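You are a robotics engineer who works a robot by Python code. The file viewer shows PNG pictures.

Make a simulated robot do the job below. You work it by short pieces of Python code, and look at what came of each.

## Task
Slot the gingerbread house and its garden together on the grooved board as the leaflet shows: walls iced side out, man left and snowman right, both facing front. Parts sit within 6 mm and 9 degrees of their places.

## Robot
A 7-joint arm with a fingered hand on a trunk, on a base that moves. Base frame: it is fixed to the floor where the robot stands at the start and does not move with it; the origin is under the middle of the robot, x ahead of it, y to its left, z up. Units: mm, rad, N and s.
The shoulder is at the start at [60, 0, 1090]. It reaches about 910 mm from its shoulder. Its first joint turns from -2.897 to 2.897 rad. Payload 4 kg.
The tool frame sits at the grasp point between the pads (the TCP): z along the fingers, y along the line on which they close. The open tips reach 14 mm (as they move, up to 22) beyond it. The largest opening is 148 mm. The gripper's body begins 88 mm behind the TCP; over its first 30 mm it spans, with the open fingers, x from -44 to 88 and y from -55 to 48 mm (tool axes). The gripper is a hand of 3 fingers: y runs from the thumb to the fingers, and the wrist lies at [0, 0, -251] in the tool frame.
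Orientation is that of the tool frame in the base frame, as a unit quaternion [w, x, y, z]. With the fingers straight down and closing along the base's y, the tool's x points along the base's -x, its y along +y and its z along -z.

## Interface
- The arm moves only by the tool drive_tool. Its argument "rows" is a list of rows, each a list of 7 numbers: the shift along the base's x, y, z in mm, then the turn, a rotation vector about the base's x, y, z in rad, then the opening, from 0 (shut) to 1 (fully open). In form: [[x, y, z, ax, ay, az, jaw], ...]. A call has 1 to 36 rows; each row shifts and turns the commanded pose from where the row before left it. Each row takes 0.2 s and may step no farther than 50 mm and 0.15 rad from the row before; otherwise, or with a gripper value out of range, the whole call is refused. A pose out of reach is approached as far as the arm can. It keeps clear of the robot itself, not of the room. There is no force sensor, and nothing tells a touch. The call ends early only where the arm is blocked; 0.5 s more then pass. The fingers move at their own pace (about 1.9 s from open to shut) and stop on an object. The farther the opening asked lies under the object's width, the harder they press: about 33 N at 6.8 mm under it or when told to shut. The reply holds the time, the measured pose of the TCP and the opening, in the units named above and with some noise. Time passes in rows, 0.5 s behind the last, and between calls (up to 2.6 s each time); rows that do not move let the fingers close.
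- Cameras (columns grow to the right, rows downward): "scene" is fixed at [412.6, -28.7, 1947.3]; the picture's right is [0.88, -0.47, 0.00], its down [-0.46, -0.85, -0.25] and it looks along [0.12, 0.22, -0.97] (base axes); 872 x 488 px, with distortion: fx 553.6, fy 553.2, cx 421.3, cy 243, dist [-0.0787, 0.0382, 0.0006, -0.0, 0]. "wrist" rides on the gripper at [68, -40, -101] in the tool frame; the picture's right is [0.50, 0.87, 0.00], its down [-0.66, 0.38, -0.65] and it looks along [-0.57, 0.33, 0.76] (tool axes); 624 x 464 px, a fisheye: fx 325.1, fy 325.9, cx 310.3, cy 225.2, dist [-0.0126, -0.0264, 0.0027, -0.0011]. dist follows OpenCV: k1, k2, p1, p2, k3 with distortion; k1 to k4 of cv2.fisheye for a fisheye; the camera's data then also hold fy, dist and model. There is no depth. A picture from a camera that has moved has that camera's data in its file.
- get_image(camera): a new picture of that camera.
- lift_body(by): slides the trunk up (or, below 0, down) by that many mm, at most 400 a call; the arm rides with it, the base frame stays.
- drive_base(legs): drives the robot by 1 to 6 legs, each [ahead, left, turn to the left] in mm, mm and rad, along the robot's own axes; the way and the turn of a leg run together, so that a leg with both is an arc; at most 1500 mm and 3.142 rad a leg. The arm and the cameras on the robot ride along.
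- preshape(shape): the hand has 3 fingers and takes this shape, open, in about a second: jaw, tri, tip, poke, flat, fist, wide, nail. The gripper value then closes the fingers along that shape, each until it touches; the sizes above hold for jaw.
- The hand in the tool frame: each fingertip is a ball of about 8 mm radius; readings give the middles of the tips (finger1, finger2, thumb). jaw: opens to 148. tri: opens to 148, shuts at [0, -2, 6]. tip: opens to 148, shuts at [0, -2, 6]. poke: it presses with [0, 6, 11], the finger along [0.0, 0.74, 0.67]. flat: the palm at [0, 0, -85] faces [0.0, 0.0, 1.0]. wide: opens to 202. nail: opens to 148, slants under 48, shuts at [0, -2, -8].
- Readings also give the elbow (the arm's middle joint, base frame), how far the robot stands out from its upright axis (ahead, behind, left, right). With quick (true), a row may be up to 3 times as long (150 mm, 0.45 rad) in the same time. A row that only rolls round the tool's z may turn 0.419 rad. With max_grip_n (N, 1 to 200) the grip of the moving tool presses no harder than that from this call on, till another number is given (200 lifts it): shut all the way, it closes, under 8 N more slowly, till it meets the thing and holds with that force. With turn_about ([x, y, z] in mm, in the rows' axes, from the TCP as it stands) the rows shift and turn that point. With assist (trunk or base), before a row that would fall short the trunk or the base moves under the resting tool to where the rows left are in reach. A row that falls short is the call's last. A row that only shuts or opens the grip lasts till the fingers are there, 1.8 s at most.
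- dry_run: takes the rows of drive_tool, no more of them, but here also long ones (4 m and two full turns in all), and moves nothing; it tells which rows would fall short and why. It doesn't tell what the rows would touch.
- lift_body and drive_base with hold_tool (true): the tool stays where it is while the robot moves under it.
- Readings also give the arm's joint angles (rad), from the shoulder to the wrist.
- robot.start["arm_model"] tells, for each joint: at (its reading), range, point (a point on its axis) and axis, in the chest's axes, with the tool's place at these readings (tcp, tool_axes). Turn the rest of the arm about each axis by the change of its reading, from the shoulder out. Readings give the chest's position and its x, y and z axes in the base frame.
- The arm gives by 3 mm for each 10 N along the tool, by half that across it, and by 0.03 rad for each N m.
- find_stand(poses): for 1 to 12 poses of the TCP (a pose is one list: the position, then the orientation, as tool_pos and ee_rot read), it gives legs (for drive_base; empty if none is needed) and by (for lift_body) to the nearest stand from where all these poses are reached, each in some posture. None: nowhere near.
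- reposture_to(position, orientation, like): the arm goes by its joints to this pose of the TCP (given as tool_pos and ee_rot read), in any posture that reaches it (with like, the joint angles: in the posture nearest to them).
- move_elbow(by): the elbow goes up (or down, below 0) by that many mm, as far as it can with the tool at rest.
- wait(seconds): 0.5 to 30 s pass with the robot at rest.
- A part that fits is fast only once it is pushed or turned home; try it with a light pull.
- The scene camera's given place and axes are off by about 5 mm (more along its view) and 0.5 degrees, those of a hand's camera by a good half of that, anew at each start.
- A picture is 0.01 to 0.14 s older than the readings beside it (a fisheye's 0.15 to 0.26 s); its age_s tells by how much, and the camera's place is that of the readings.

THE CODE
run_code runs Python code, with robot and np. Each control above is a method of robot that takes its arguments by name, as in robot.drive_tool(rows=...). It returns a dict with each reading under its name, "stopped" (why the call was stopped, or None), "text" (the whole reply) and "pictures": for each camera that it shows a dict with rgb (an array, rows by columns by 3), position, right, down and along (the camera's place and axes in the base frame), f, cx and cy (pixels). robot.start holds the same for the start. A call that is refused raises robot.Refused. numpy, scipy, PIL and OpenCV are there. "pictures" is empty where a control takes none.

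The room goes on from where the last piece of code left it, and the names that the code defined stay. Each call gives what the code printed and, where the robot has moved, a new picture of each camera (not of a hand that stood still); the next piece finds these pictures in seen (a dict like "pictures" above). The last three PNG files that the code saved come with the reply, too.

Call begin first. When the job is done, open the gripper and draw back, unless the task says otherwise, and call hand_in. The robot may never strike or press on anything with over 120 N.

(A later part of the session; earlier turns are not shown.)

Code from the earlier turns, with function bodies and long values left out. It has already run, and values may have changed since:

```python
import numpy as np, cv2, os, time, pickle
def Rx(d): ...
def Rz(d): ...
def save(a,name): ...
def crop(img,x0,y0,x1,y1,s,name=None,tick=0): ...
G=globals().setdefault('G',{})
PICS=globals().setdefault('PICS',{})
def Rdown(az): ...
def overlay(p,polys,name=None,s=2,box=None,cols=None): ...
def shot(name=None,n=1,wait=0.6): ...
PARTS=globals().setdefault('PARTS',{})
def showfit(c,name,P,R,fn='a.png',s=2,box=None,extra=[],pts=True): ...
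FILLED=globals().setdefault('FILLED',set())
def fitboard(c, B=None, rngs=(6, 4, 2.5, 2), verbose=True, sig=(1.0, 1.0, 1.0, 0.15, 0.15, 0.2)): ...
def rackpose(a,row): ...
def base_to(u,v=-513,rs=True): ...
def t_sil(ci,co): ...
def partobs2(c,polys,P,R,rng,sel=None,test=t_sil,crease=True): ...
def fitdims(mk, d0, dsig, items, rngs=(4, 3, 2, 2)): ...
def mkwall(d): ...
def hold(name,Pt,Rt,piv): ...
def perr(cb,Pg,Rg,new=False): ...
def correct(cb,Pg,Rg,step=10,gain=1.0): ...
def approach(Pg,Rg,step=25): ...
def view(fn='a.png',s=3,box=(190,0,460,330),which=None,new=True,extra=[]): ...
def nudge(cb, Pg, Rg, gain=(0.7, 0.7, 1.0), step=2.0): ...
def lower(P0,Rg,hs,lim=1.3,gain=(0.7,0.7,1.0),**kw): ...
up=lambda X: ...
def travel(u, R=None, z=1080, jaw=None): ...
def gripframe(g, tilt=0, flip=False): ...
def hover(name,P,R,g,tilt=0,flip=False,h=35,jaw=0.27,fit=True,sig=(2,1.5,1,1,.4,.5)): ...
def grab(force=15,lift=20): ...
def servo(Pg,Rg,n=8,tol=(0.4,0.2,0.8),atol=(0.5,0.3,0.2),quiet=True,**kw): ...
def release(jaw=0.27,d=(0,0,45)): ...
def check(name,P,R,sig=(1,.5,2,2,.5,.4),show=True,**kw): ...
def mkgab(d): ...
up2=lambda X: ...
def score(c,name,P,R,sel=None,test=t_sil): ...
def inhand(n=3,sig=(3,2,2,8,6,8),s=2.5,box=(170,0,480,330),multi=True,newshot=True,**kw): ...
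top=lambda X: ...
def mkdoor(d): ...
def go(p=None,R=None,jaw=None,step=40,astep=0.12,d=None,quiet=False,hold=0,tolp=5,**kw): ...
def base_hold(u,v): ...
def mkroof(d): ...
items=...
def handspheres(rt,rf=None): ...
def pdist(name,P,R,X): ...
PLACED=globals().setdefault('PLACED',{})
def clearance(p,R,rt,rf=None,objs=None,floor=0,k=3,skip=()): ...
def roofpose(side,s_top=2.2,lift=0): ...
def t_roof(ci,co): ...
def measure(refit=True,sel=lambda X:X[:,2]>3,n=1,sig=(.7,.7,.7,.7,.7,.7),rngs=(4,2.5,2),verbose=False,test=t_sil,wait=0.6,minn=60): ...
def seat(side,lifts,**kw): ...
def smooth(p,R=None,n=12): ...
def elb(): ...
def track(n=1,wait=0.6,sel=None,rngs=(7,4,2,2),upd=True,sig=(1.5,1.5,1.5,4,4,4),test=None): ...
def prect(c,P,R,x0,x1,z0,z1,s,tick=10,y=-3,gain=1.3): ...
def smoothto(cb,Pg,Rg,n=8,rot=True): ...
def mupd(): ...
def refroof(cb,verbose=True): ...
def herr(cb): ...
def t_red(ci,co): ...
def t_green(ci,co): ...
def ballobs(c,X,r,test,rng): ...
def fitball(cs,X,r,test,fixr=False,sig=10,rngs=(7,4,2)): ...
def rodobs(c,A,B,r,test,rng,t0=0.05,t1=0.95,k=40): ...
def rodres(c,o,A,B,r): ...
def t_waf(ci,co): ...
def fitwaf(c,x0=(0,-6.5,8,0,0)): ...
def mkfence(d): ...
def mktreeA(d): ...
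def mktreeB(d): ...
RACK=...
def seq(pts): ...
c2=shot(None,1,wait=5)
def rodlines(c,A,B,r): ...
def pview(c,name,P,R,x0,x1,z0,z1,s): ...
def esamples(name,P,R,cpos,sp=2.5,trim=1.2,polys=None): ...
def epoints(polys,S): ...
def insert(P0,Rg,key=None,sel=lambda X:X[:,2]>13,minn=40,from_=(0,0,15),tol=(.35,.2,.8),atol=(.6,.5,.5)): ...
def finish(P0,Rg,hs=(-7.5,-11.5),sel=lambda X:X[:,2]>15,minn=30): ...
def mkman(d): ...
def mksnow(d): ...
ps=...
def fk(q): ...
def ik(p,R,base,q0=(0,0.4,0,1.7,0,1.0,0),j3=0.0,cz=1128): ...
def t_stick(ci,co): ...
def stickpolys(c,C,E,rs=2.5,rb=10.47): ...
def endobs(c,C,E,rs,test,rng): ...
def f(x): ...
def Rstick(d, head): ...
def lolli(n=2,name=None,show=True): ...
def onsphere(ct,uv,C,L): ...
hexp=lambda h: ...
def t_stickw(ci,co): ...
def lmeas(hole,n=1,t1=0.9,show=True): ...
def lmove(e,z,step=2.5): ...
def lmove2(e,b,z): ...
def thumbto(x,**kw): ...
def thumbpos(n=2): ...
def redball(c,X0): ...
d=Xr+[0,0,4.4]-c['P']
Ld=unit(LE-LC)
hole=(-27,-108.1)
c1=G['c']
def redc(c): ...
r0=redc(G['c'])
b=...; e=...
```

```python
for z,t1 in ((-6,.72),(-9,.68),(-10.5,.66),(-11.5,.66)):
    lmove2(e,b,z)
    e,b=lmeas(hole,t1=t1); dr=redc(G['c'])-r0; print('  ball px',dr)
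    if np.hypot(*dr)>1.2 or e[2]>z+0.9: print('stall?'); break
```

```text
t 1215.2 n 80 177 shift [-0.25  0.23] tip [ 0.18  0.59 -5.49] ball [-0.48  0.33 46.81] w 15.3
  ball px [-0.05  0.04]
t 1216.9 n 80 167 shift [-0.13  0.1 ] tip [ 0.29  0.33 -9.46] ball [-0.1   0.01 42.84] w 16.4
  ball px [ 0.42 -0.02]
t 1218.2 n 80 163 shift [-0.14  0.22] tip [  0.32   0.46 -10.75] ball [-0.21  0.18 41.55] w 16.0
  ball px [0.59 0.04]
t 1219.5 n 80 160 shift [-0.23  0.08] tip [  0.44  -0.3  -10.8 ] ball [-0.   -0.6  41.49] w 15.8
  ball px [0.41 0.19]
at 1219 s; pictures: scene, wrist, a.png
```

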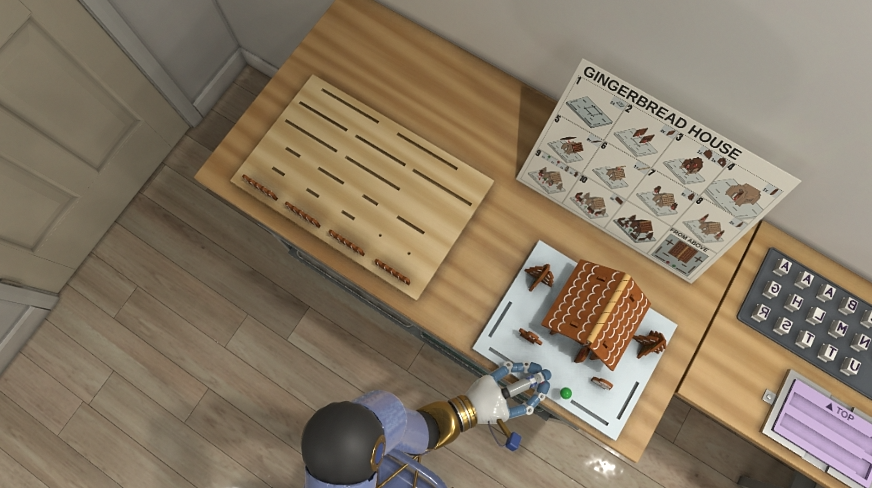

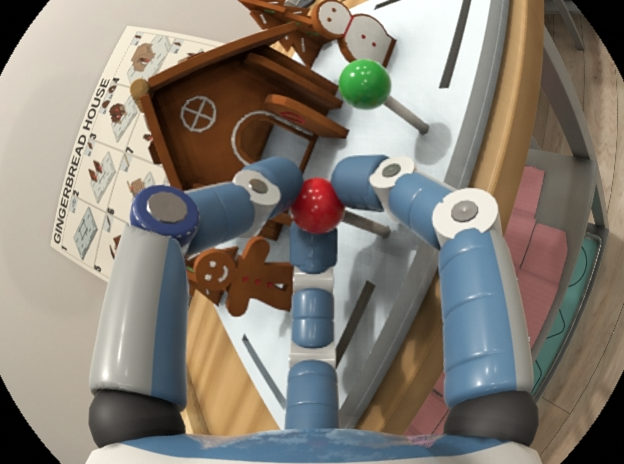

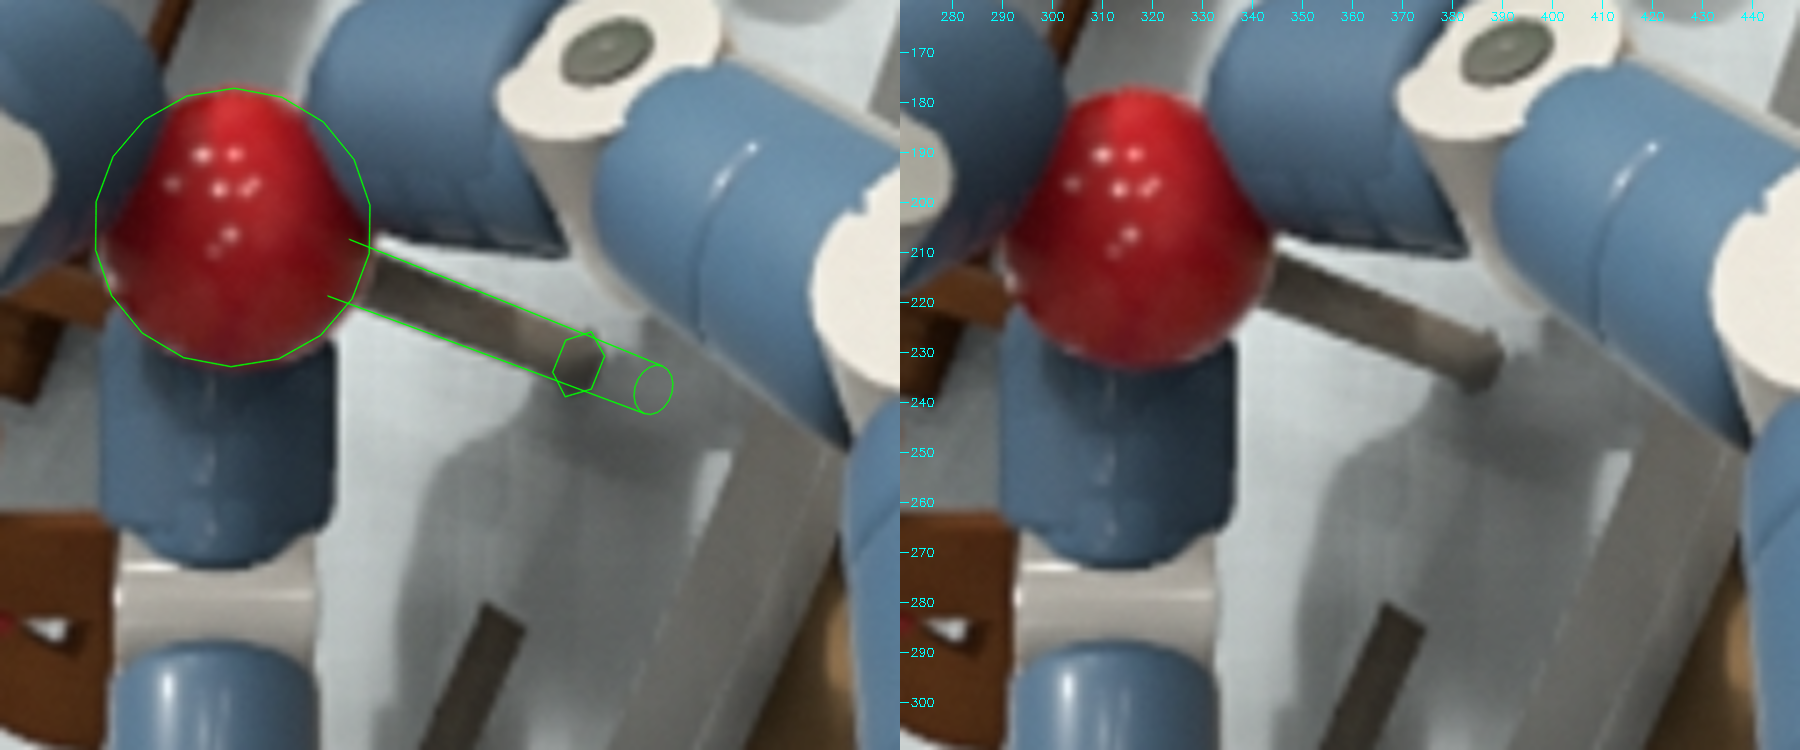

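```python
for k in range(3):
    go(d=[0,0,-1.3],quiet=True)
    e,b=lmeas(hole,t1=.62); dr=redc(G['c'])-r0; print('  ball px',dr)
    if dr[0]<-0.8: print('floor'); break
```

```text
t 1220.8 n 80 162 shift [-0.26  0.28] tip [  0.51  -0.11 -11.33] ball [-0.18 -0.47 40.97] w 16.7
  ball px [-0.73 -0.13]
t 1222.1 n 80 161 shift [-0.02  0.17] tip [  0.31   0.33 -12.  ] ball [-0.12 -0.14 40.3 ] w 16.0
  ball px [-1.83 -0.97]
floor
at 1222 s; pictures: scene, wrist, a.png
```

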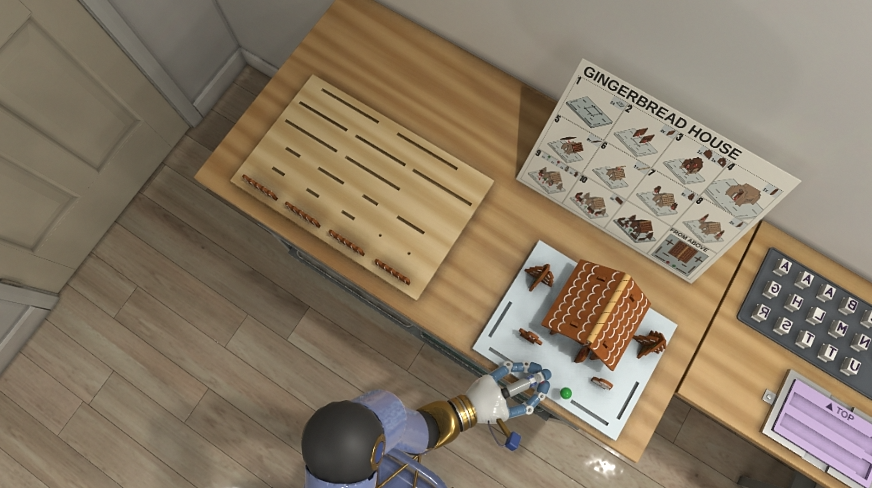

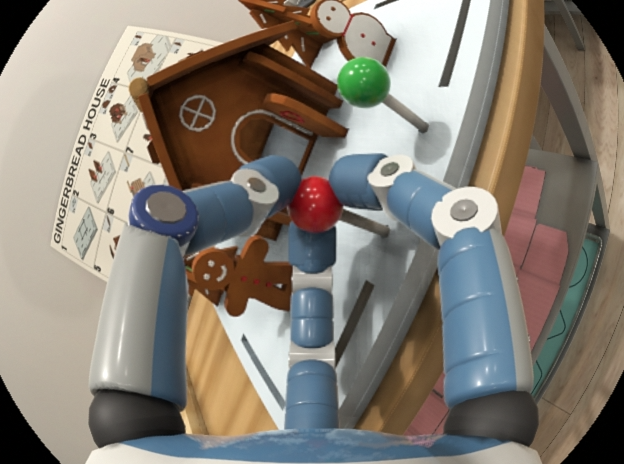

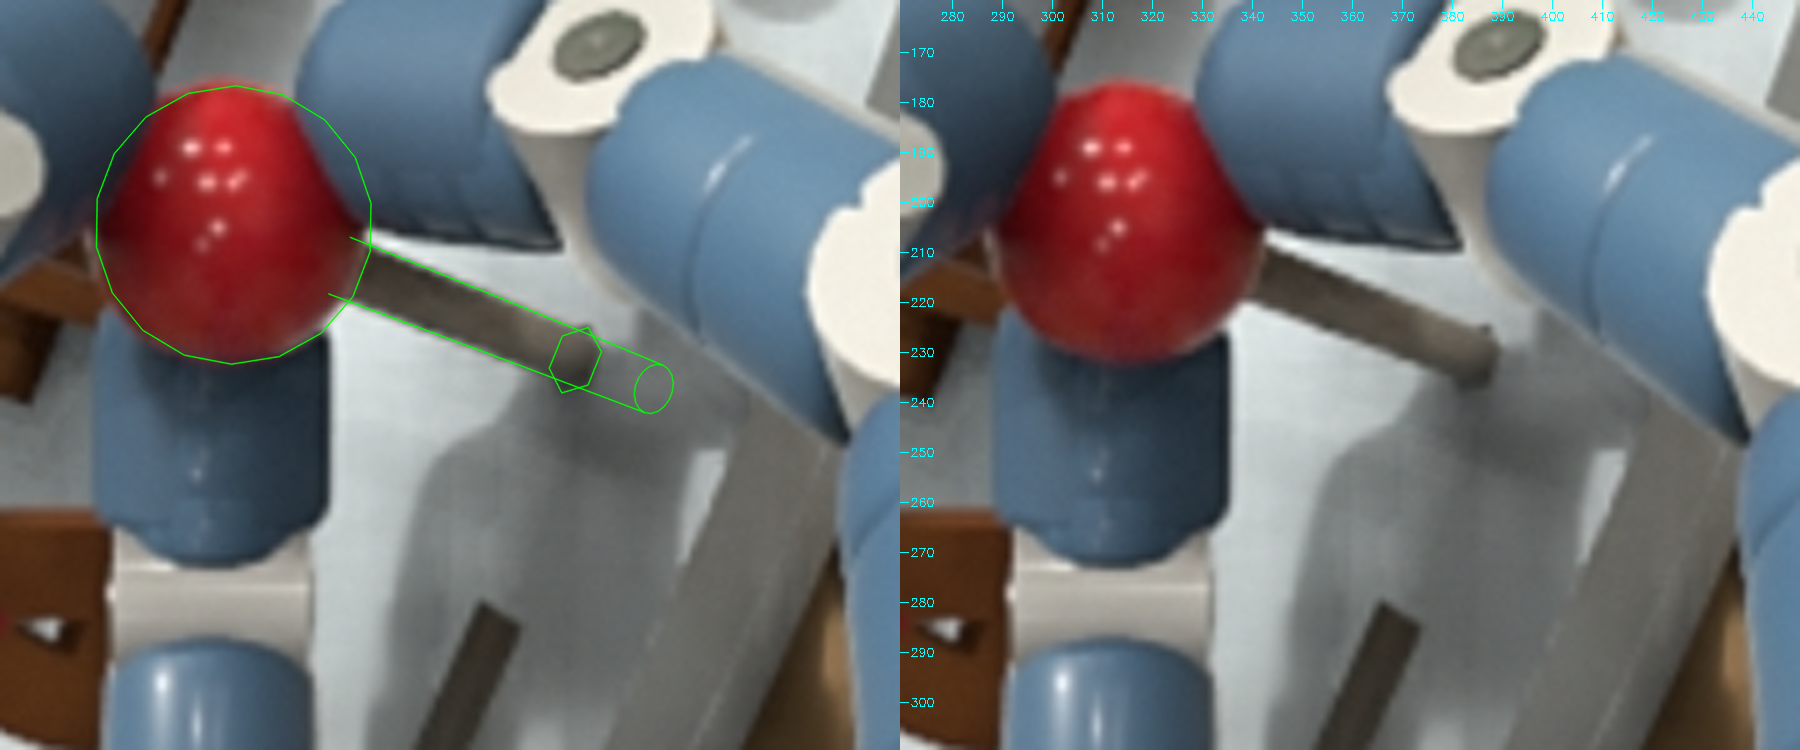

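```python
go(d=[0,0,2.3],quiet=True)
go(jaw=0.22,quiet=True)
go(d=-G['R'][:,2]*45+[0,0,3],step=8,quiet=True)
c=shot('red9',2); cb=fitboard(c)
a=overlay(cb,stickpolys(cb,np.array([27,-108.1,41.6]),np.array([27,-108.1,0]),2.5,11)+stickpolys(cb,np.array([-27,-108.1,41.6]),np.array([-27,-108.1,0]),2.5,11),None,4,(250,30,470,230)); save(a,'a.png')
go(d=-G['R'][:,2]*15+[0,0,45],step=15,quiet=True)
smooth([-60,-160,985],Rstick(Ld,35),n=8)
smooth([-100,-115,1000],Rstick(Ld,15),n=8)
smooth([-125,-105,1000],Rdown(195),n=16)
go([-125,-105,1000],Rdown(90),quiet=True)
print(G['r']['joint angles'])
base_to(-290,-513)
```

```text
board n 196 in 194 med 0.06 x [ 0.02 -0.04  0.12  0.01 -0.12 -0.07] sd [0.22 0.15 0.2 ]
[-0.197, 0.696, -0.016, 1.34, 0.014, 1.108, 0.183]
base (array([-292.3, -510.9]), np.float64(-0.03537777124952413)) [-392.96   89.94 1000.7 ]
at 1242 s; pictures: scene, wrist, a.png
```

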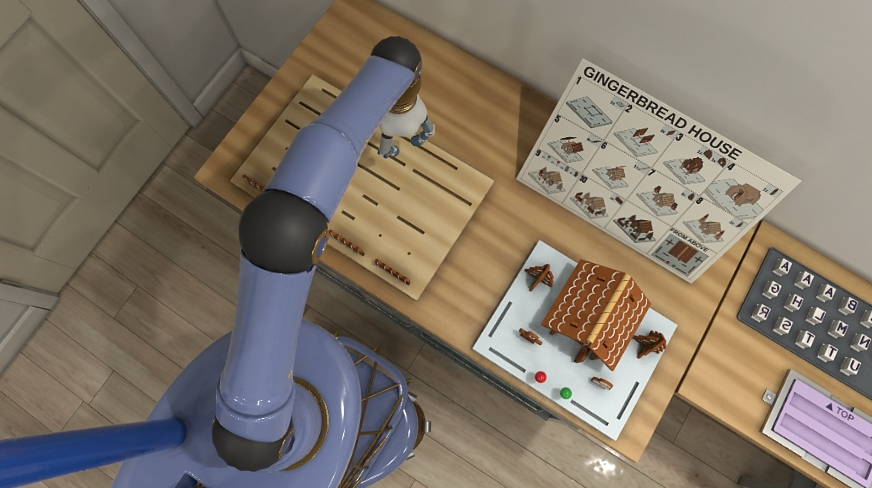

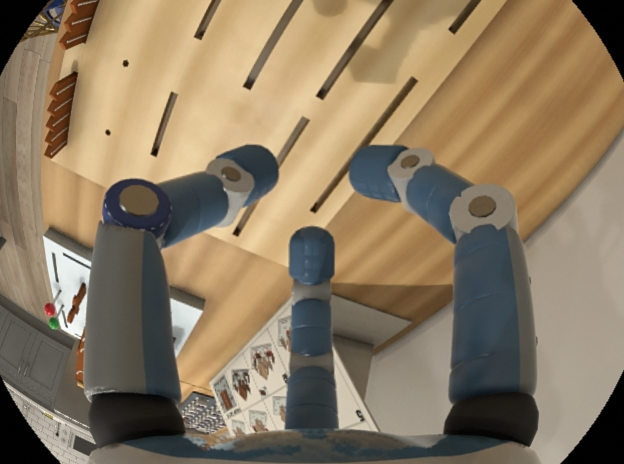

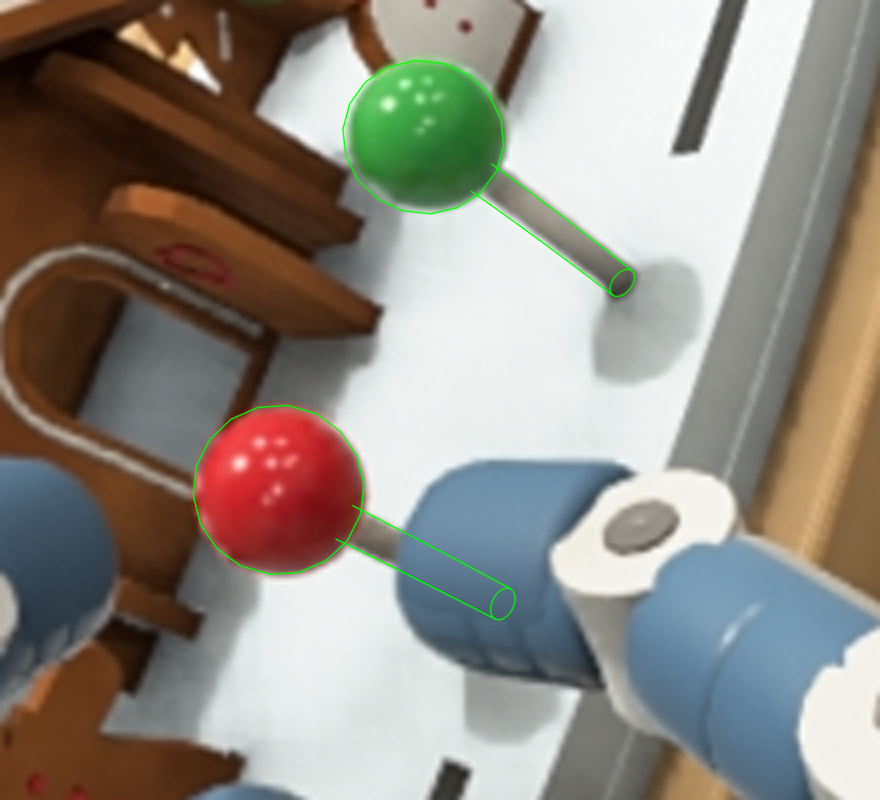

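```python
print({k:(v[0],v[1]) for k,v in RACK.items() if k.startswith('fen')}); print(PARTS['fence'][0].round(1).tolist()); print(FILLED)
P,R=rackpose(112,0)
go([P[0],P[1],1000],Rdown(150),jaw=0.8,quiet=True)
go([P[0],P[1]-15,935],quiet=True,step=25)
c=shot('fen0',3)
a=prect(c,P,R,-55,55,5,60,10); save(a,'a.png')
showfit(c,'fence',P,R,'b.png',3,(170,60,460,260),pts=False)
```

```text
{'fen1': ('fence', array([-617.9 , -110.59,  848.  ])), 'fen2': ('fence', array([-508.41, -111.45,  848.  ])), 'fen3': ('fence', array([-398.41, -112.31,  848.  ])), 'fen4': ('fence', array([-288.41, -113.18,  848.  ]))}
[[40.0, 0.0], [40.0, 41.0], [32.0, 49.0], [24.0, 41.0], [16.0, 49.0], [8.0, 41.0], [0.0, 49.0], [-8.0, 41.0], [-16.0, 49.0], [-24.0, 41.0], [-32.0, 49.0], [-40.0, 41.0], [-40.0, 0.0]]
{'wallR', 'treeR', 'gabF', 'wallL', 'treeL', 'snow', 'man', 'door', 'gabB'}
at 1246 s; pictures: scene, wrist, a.png, b.png
```

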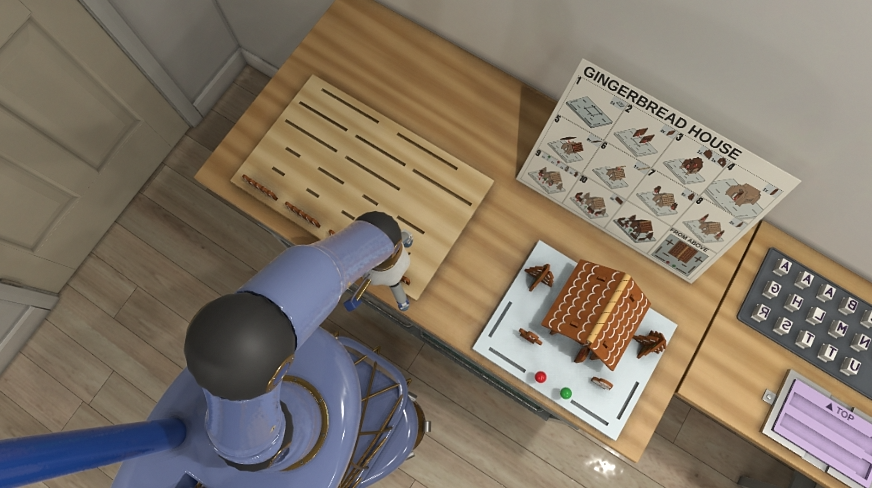

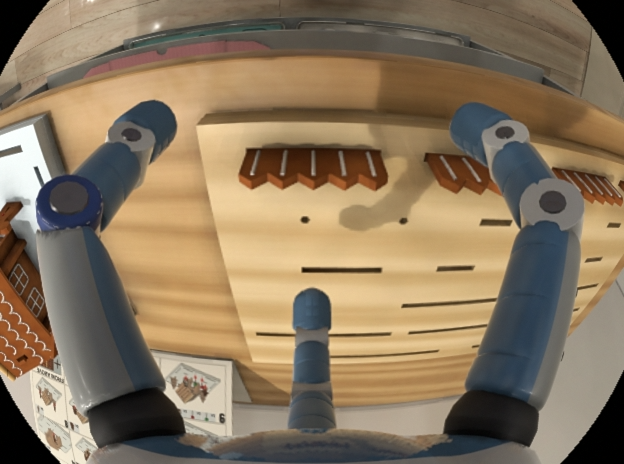

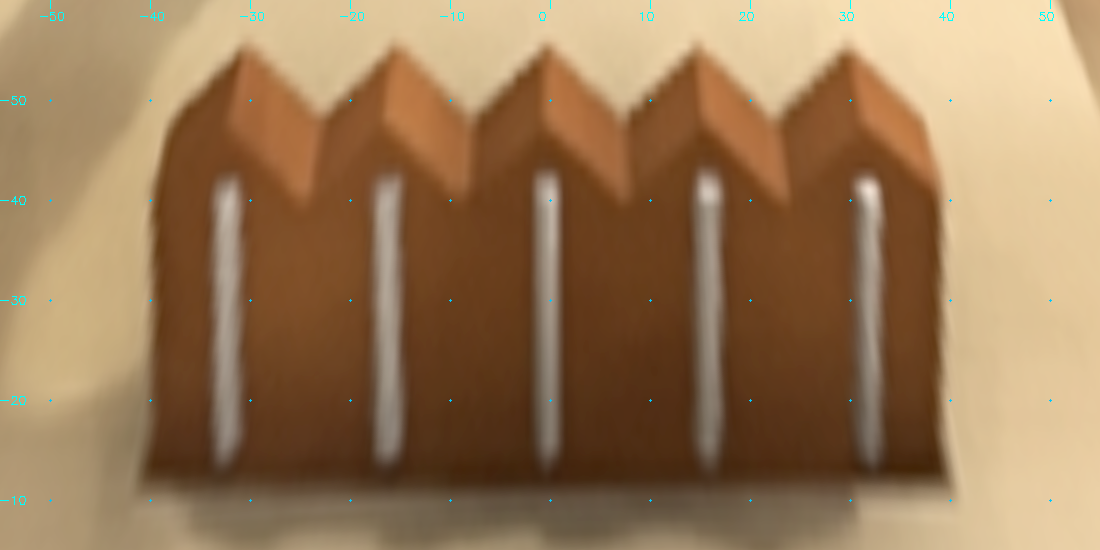

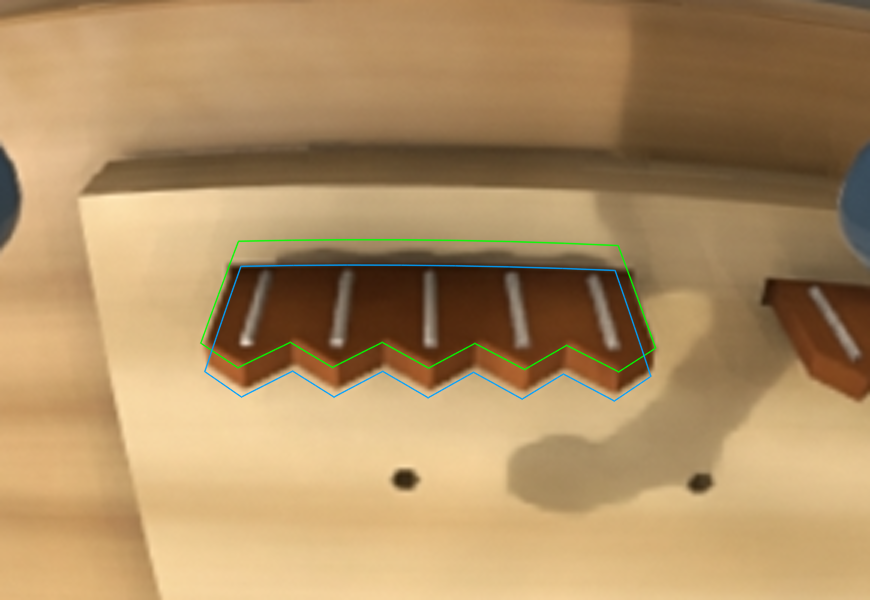

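```python
go([P[0]+10,P[1]-50,925],Rx(20)@Rdown(150),quiet=True,step=25)
c2=shot('fen1',3)
go([P[0],P[1],935],Rdown(90),jaw=0.45,quiet=True,step=25)
c3=shot('fen2',3)
sg=(1.5,1.5,.3,1.5,.3,.5)
items=[(k,P,R,sg,up,t_sil) for k in (PICS['fen0'],c2,c3)]
d,ps=fitdims(mkfence,[40,48,40],[1,2,2],items)
PARTS['fence']=mkfence(d)
save(np.vstack([prect(c2,ps[1][0],ps[1][1],-55,55,5,60,8),showfit(c3,'fence',*ps[2],None,4,(200,60,420,240))]),'a.png')
```

```text
STOPPED clock: 1246.5
tool_pos: [438.3, 174.2, 929.2]
ee_rot: [0.08, 0.003, 0.996, 0.049]
grip_width: 116.7
shape: jaw
fingertips: [[57.6, 32.4, 5.8], [-58.1, 33.8, 5.4], [-0.1, -66.5, 6.0]]
joint angles: [0.185, 0.161, 0.154, 2.56, -0.056, 0.234, -1.031]
elbow: [258.5, 64.7, 1457.3]
out of reach, approached as far as the arm can: row 2 (row 2: joint 4 at its end (1 is at the shoulder); short by 5.0 mm and 0.035 rad)
joints allow a turn about the tool's z of: [5.236, -3.142]
trunk travel left (down, up): [-564.0, 26.0]
robot x, y, heading: [117.4, 1.8, 0.516]
stands out: [443.0, 320.0, 336.0, 313.0]
chest position: [119.3, 2.2, 1128.2]
chest axes: [[0.8703, 0.4925, -0.0001], [-0.4925, 0.8703, -0.0001], [0.0, 0.0001, 1.0]]
Traceback (most recent call last):
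  File "code153", line 1, in <module>
    go([P[0]+10,P[1]-50,925],Rx(20)@Rdown(150),quiet=True,step=25)
    ~~^^^^^^^^^^^^^^^^^^^^^^^^^^^^^^^^^^^^^^^^^^^^^^^^^^^^^^^^^^^^
RuntimeError: stopped: None
at 1247 s; pictures: scene, wrist
```

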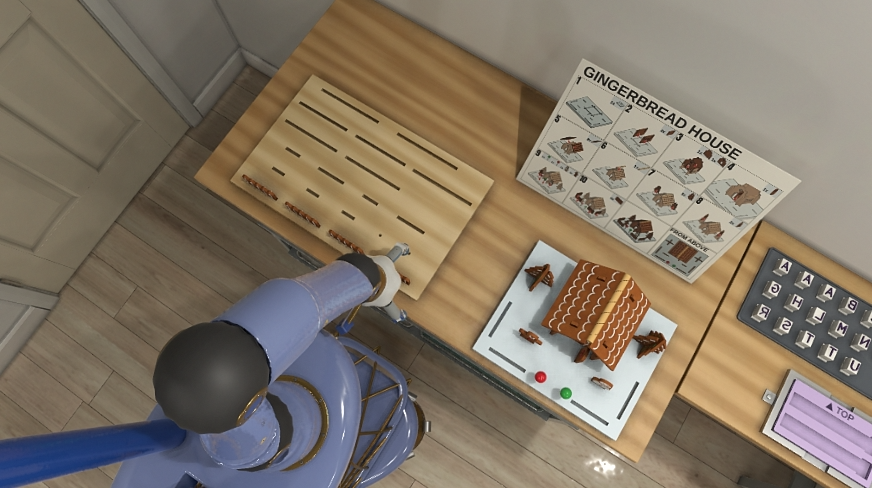

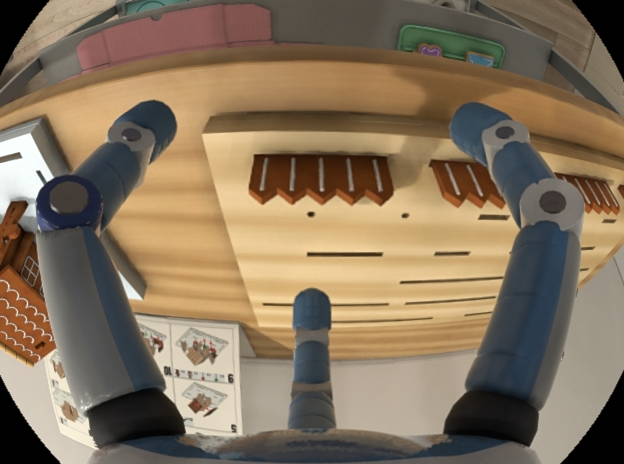

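```python
c2=shot('fen1',3)
go([P[0],P[1],960],Rdown(150),quiet=True,step=25)
base_hold(-290,-590)
go([P[0],P[1],925],Rdown(90),jaw=0.4,quiet=True,step=25)
c3=shot('fen2',3)
sg=(1.5,1.5,.3,1.5,.3,.5)
items=[(k,P,R,sg,up,t_sil) for k in (PICS['fen0'],c2,c3)]
d,ps=fitdims(mkfence,[40,48,40],[1,2,2],items)
PARTS['fence']=mkfence(d)
save(np.vstack([prect(c2,ps[1][0],ps[1][1],-55,55,5,60,8),showfit(c3,'fence',*ps[2],None,4,(200,60,420,240))]),'a.png')
```

```text
base (array([-287.93, -587.22]), np.float64(-0.2645608893018536)) [-288.25 -111.81  960.1 ]
dims [39.87 47.17 39.56] sd [0.12 0.37 0.41] n [82, 81, 59]
[[-0.38  0.37 -0.1   0.39  0.05  0.03]
 [-0.43 -0.42  0.09 -0.18  0.06 -0.16]
 [-0.3   0.5  -0.02  0.17 -0.1  -0.23]]
at 1254 s; pictures: scene, wrist, a.png
```

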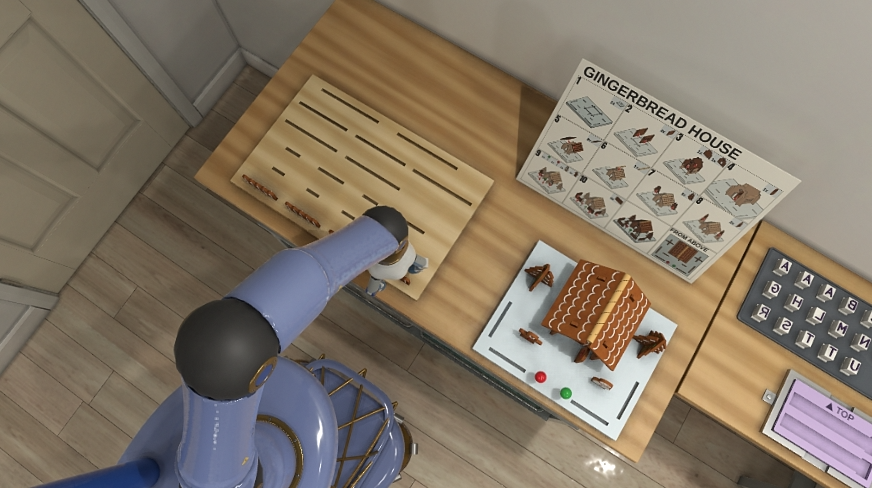

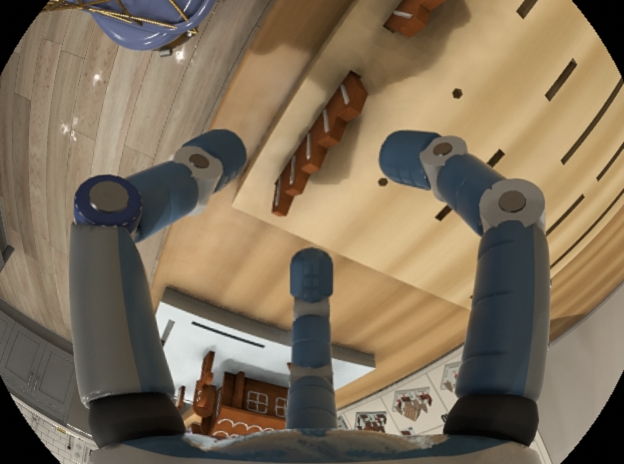

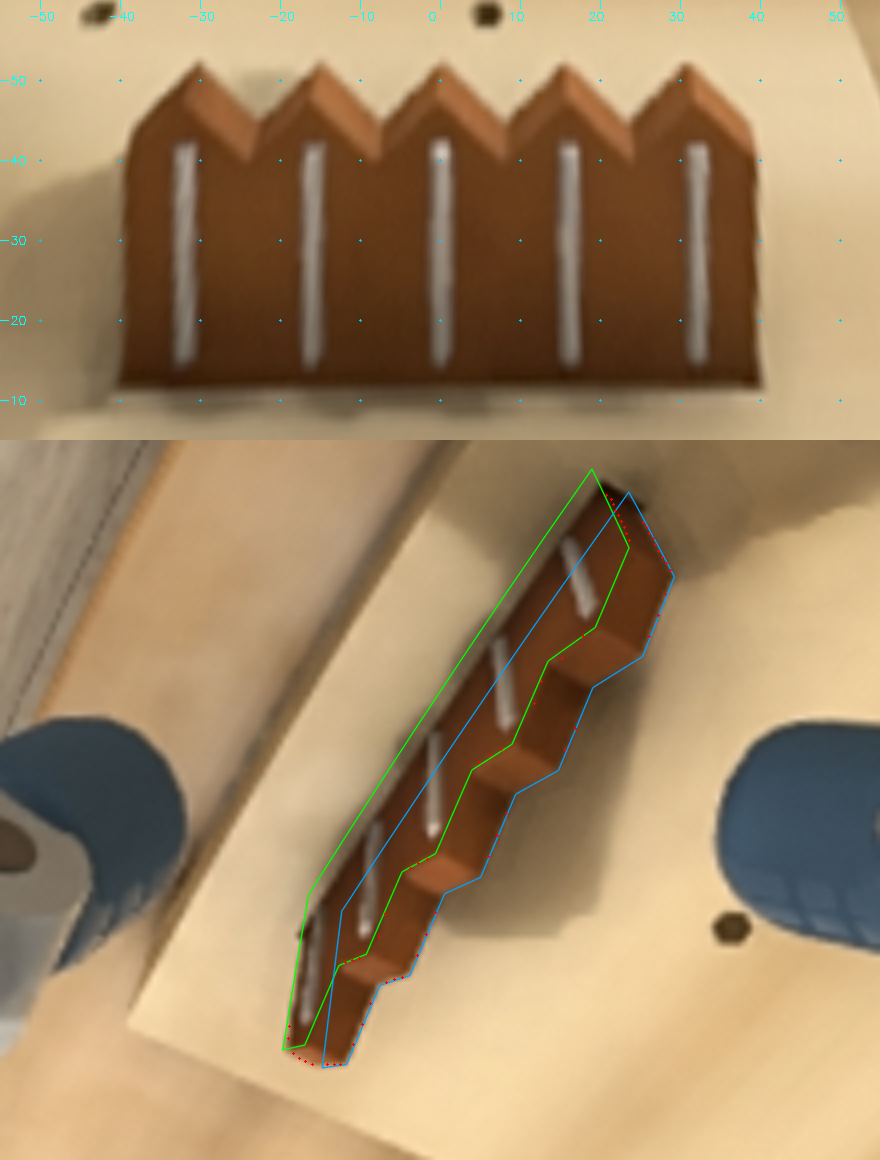

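```python
PARTS['fence']=mkfence([39.9,47.6,39.7])
PARTS['lolli']=[np.array([(11*np.cos(a),53.5+11*np.sin(a)) for a in np.radians(np.arange(0,360,30))])]
for k,u in (('red',-27),('green',27)):
    for j,Rr in enumerate((np.eye(3),Rz(90))): PLACED[k+str(j)]=('lolli',np.array([u,-108.1,-12.]),Rr)
FT={'fenR':([144,-52,-12.],Rz(90)),'fenFR':([92,-112,-12.],np.eye(3)),'fenFL':([-92,-112,-12.],np.eye(3)),'fenL':([-144,-52,-12.],Rz(-90))}
p,Rtp=gripframe((0,32))
for k,(Pg,Rg) in FT.items(): print(k,clearance(np.array(Pg)+Rg@p,Rg@Rtp,11,15),clearance(np.array(Pg)+Rg@p,Rg@Rtp,24))
go(d=[0,0,35],quiet=True)
base_hold(-90,-560)
c,P1,R1=hover('fence',*rackpose(112,0),(0,32),h=30,jaw=0.25)
showfit(c,'fence',P1,R1,'a.png',3,(200,60,440,300))
```

```text
fenR [(11.0, 'floor', 'th2'), (25.4, 'snow', 'f12'), (28.6, 'roofR', 'f20')] [(11.0, 'floor', 'th2'), (24.7, 'snow', 'f12'), (26.0, 'roofR', 'f20')]
fenFR [(11.0, 'floor', 'th2'), (18.3, 'green0', 'f11'), (20.5, 'green1', 'f11')] [(11.0, 'floor', 'th2'), (16.2, 'green0', 'f11'), (17.4, 'green1', 'f11')]
fenFL [(11.0, 'floor', 'th2'), (18.3, 'red0', 'f21'), (20.5, 'red1', 'f21')] [(11.0, 'floor', 'th2'), (16.2, 'red0', 'f21'), (17.4, 'red1', 'f21')]
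fenL [(11.0, 'floor', 'th2'), (28.5, 'roofL', 'f10'), (42.0, 'tBL', 'f10')] [(11.0, 'floor', 'th2'), (25.8, 'roofL', 'f10'), (37.5, 'tBL', 'f10')]
base (array([ -92.2 , -558.09]), np.float64(-0.14996933027568887)) [-284.99 -113.78  959.6 ]
fit fence n 54 in 51 med 0.24 x [-0.75  0.02 -0.88 -0.13  0.02 -0.57] sd [0.29 0.27 0.45 0.67 0.3  0.17]
seen at [-289.17 -113.22  847.12] d [-0.75 -0.04 -0.88]
at 1263 s; pictures: scene, wrist, a.png
```

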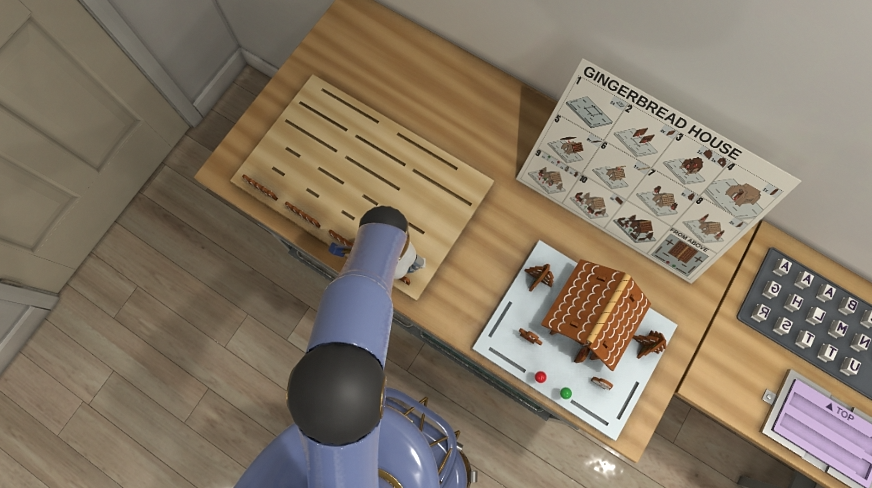

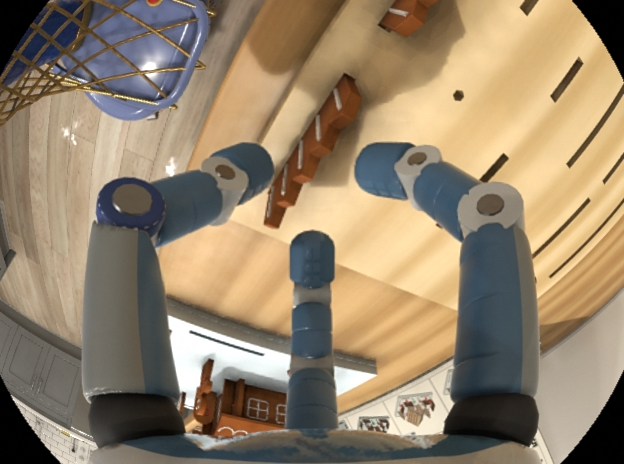

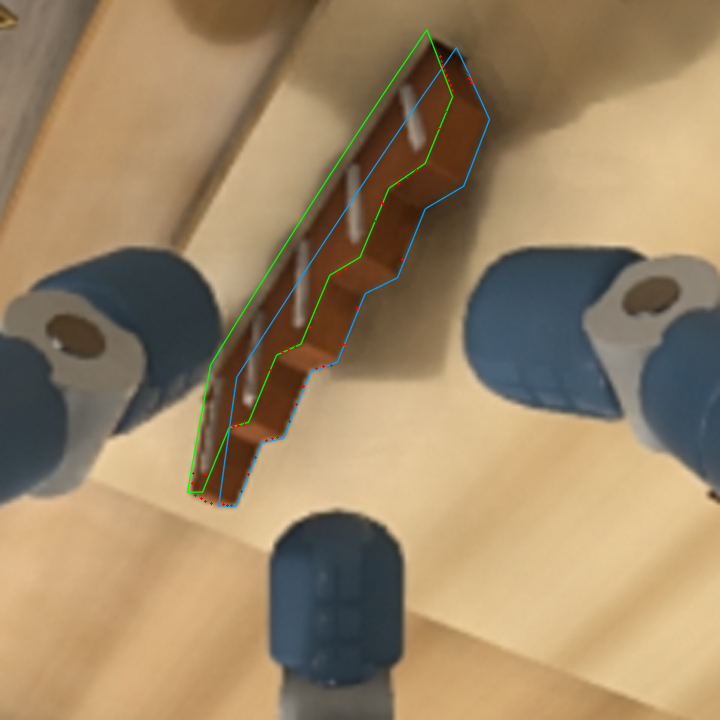

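```python
grab(15,lift=22)
go([G['p'][0],G['p'][1],1000],step=25,quiet=True)
go([0,-145,1000],Rdown(110),quiet=True)
go([228,-130,1000],Rdown(179),quiet=True)
Pg,Rg=FT['fenR']; approach(np.array(Pg)+[0,0,40],Rg)
print(G['r']['joint angles'])
inhand(s=3,box=(200,40,440,300))
```

```text
grip 5.7 [[5.8, 4.9, 5.4], [-5.3, 4.0, 5.2], [-0.1, -11.8, 6.4]]
[0.618, 0.733, -0.04, 1.536, 0.031, 0.876, -2.218]
5.7 [[5.3, 4.3, 4.5], [-5.3, 4.0, 5.2], [-0.1, -11.8, 6.4]]
scores [45, 45, 45, 45, 45, 44]
fit fence n 75 in 68 med 0.09 x [ 0.08  0.05 -0.02 -0.11  0.25  0.01] sd [0.09 0.08 0.2  0.1  0.19 0.11]
grip point in tool [ 0.29 -4.28  4.5 ] turn [ 2.61 -0.65 -0.19]
at 1276 s; pictures: scene, wrist, a.png
```

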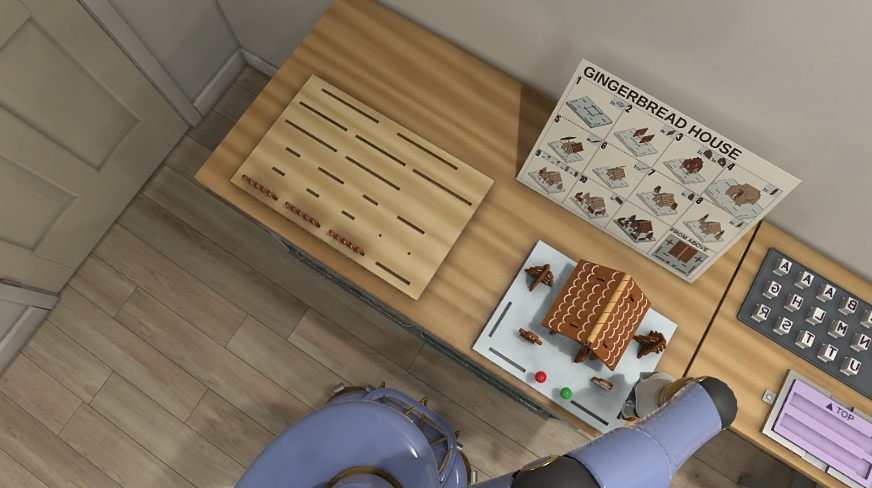

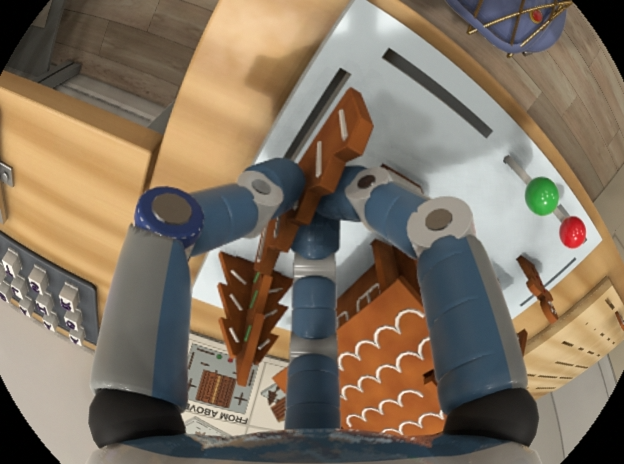

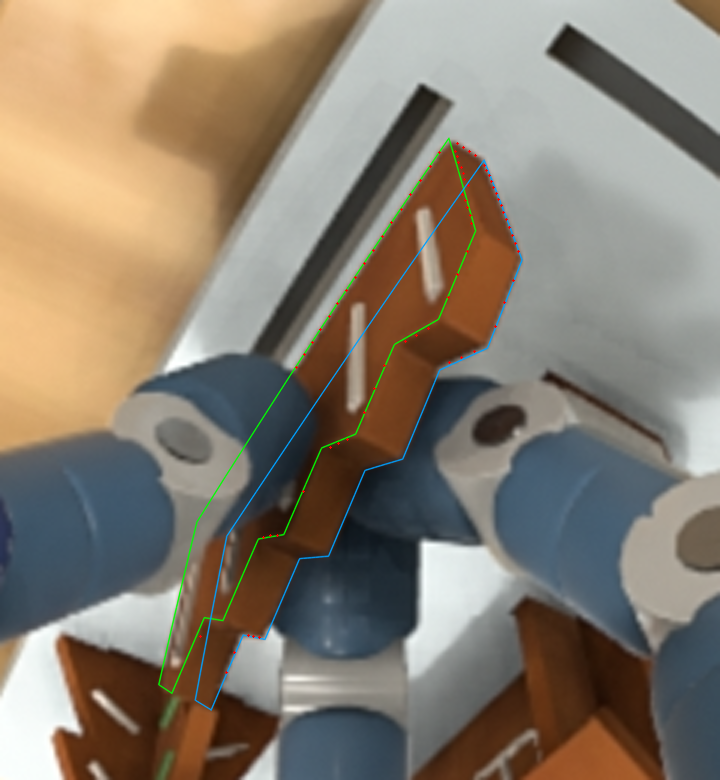

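```python
P0=np.array([144,-52,0.])
ok=insert(P0,Rg,from_=(0,0,12)); print(ok)
view(which=['fenR'],box=(220,40,440,300))
```

```text
servo 9 err [-0.07 -0.44 -0.13] [ 0.34 -0.02  0.1 ] slip [-0.02 -0.04  0.12 -0.03 -0.07  0.04] nb 188
False
at 1288 s; pictures: scene, wrist, a.png
```

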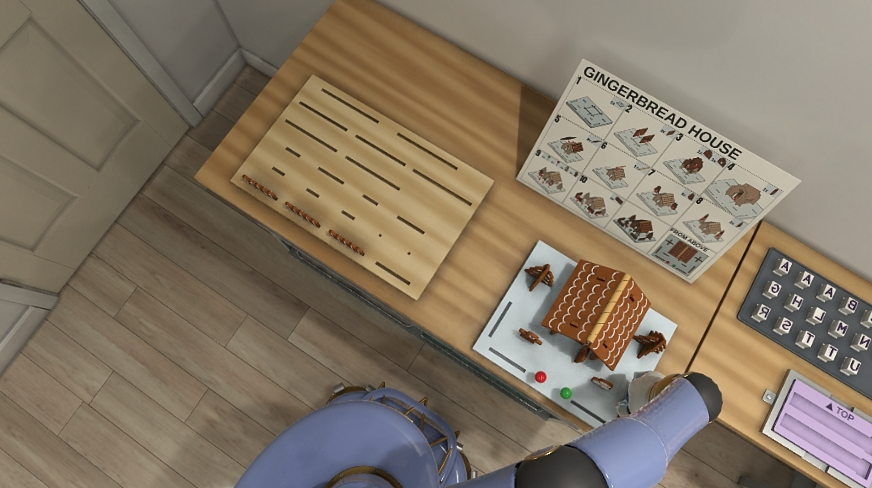

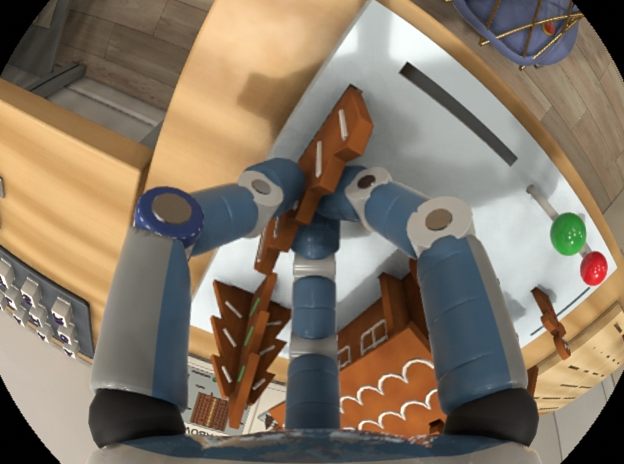

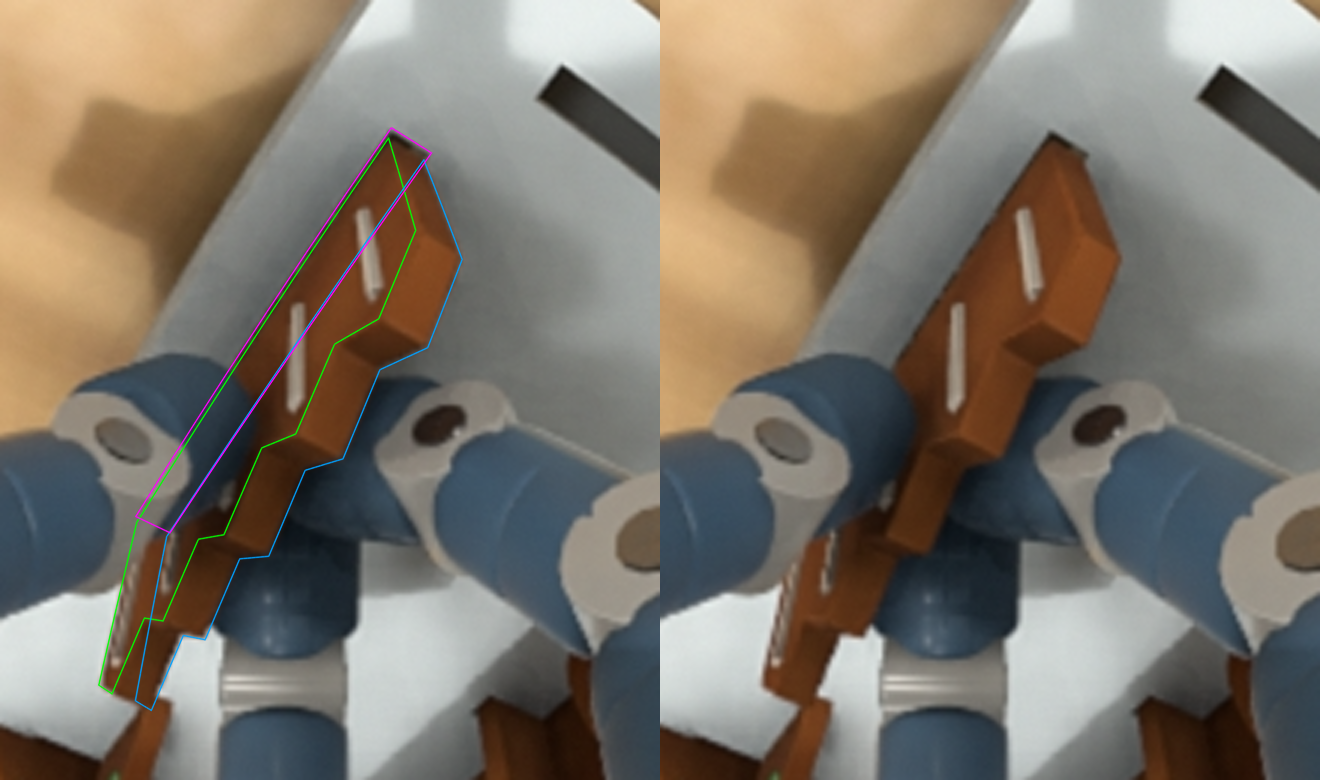

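```python
kw=dict(minn=40,sel=lambda X:X[:,2]>13,rngs=(3,2,2))
def sink(P0,Rg,dy=0.15):
    Pq=np.asarray(P0,float)+Rg@[0,dy,0]
    s=servo(Pq+[0,0,1.5],Rg,n=6,tol=(.5,.25,.8),atol=(.8,.6,.4),**kw)
    return lower(Pq,Rg,[-0.5,-2.5,-5],**kw)
ok=sink(P0,Rg); print(ok)
if ok: print(finish(P0,Rg))
view(which=['fenR'],box=(220,40,440,300))
```

```text
servo 4 err [-0.23  0.03 -0.13] [ 0.34 -0.01  0.11] slip [ 0.    0.03  0.09  0.06 -0.03  0.01] nb 188
 h -0.5 err [-0.19 -0.01 -0.08] [ 0.34 -0.01  0.1 ] slip [ 0.01  0.08  0.08  0.13 -0.05 -0.02] part [-0.18  0.07  0.  ]
 h -2.5 err [-0.15 -0.07 -0.09] [ 0.36 -0.06  0.1 ] slip [-0.18 -0.23  0.21 -0.28  0.23  0.07] part [-0.33 -0.3   0.11]
 h -5 err [ 0.39 -0.02 -0.03] [ 0.33 -0.    0.1 ] slip [-0.07 -0.11  0.13 -0.17  0.1   0.03] part [ 0.33 -0.12  0.1 ]
True
 h -7.5 err [ 0.58  0.02 -0.25] [ 0.34 -0.02  0.1 ] slip [-0.09 -0.25  0.17 -0.31  0.06  0.03] part [ 0.49 -0.24 -0.09]
 h -11.5 err [-0.59  0.22  0.09] [ 0.35 -0.03  0.09] slip [-0.03 -0.35  0.24 -0.48 -0.01  0.04] part [-0.62 -0.13  0.33]
True
at 1300 s; pictures: scene, wrist, a.png
```

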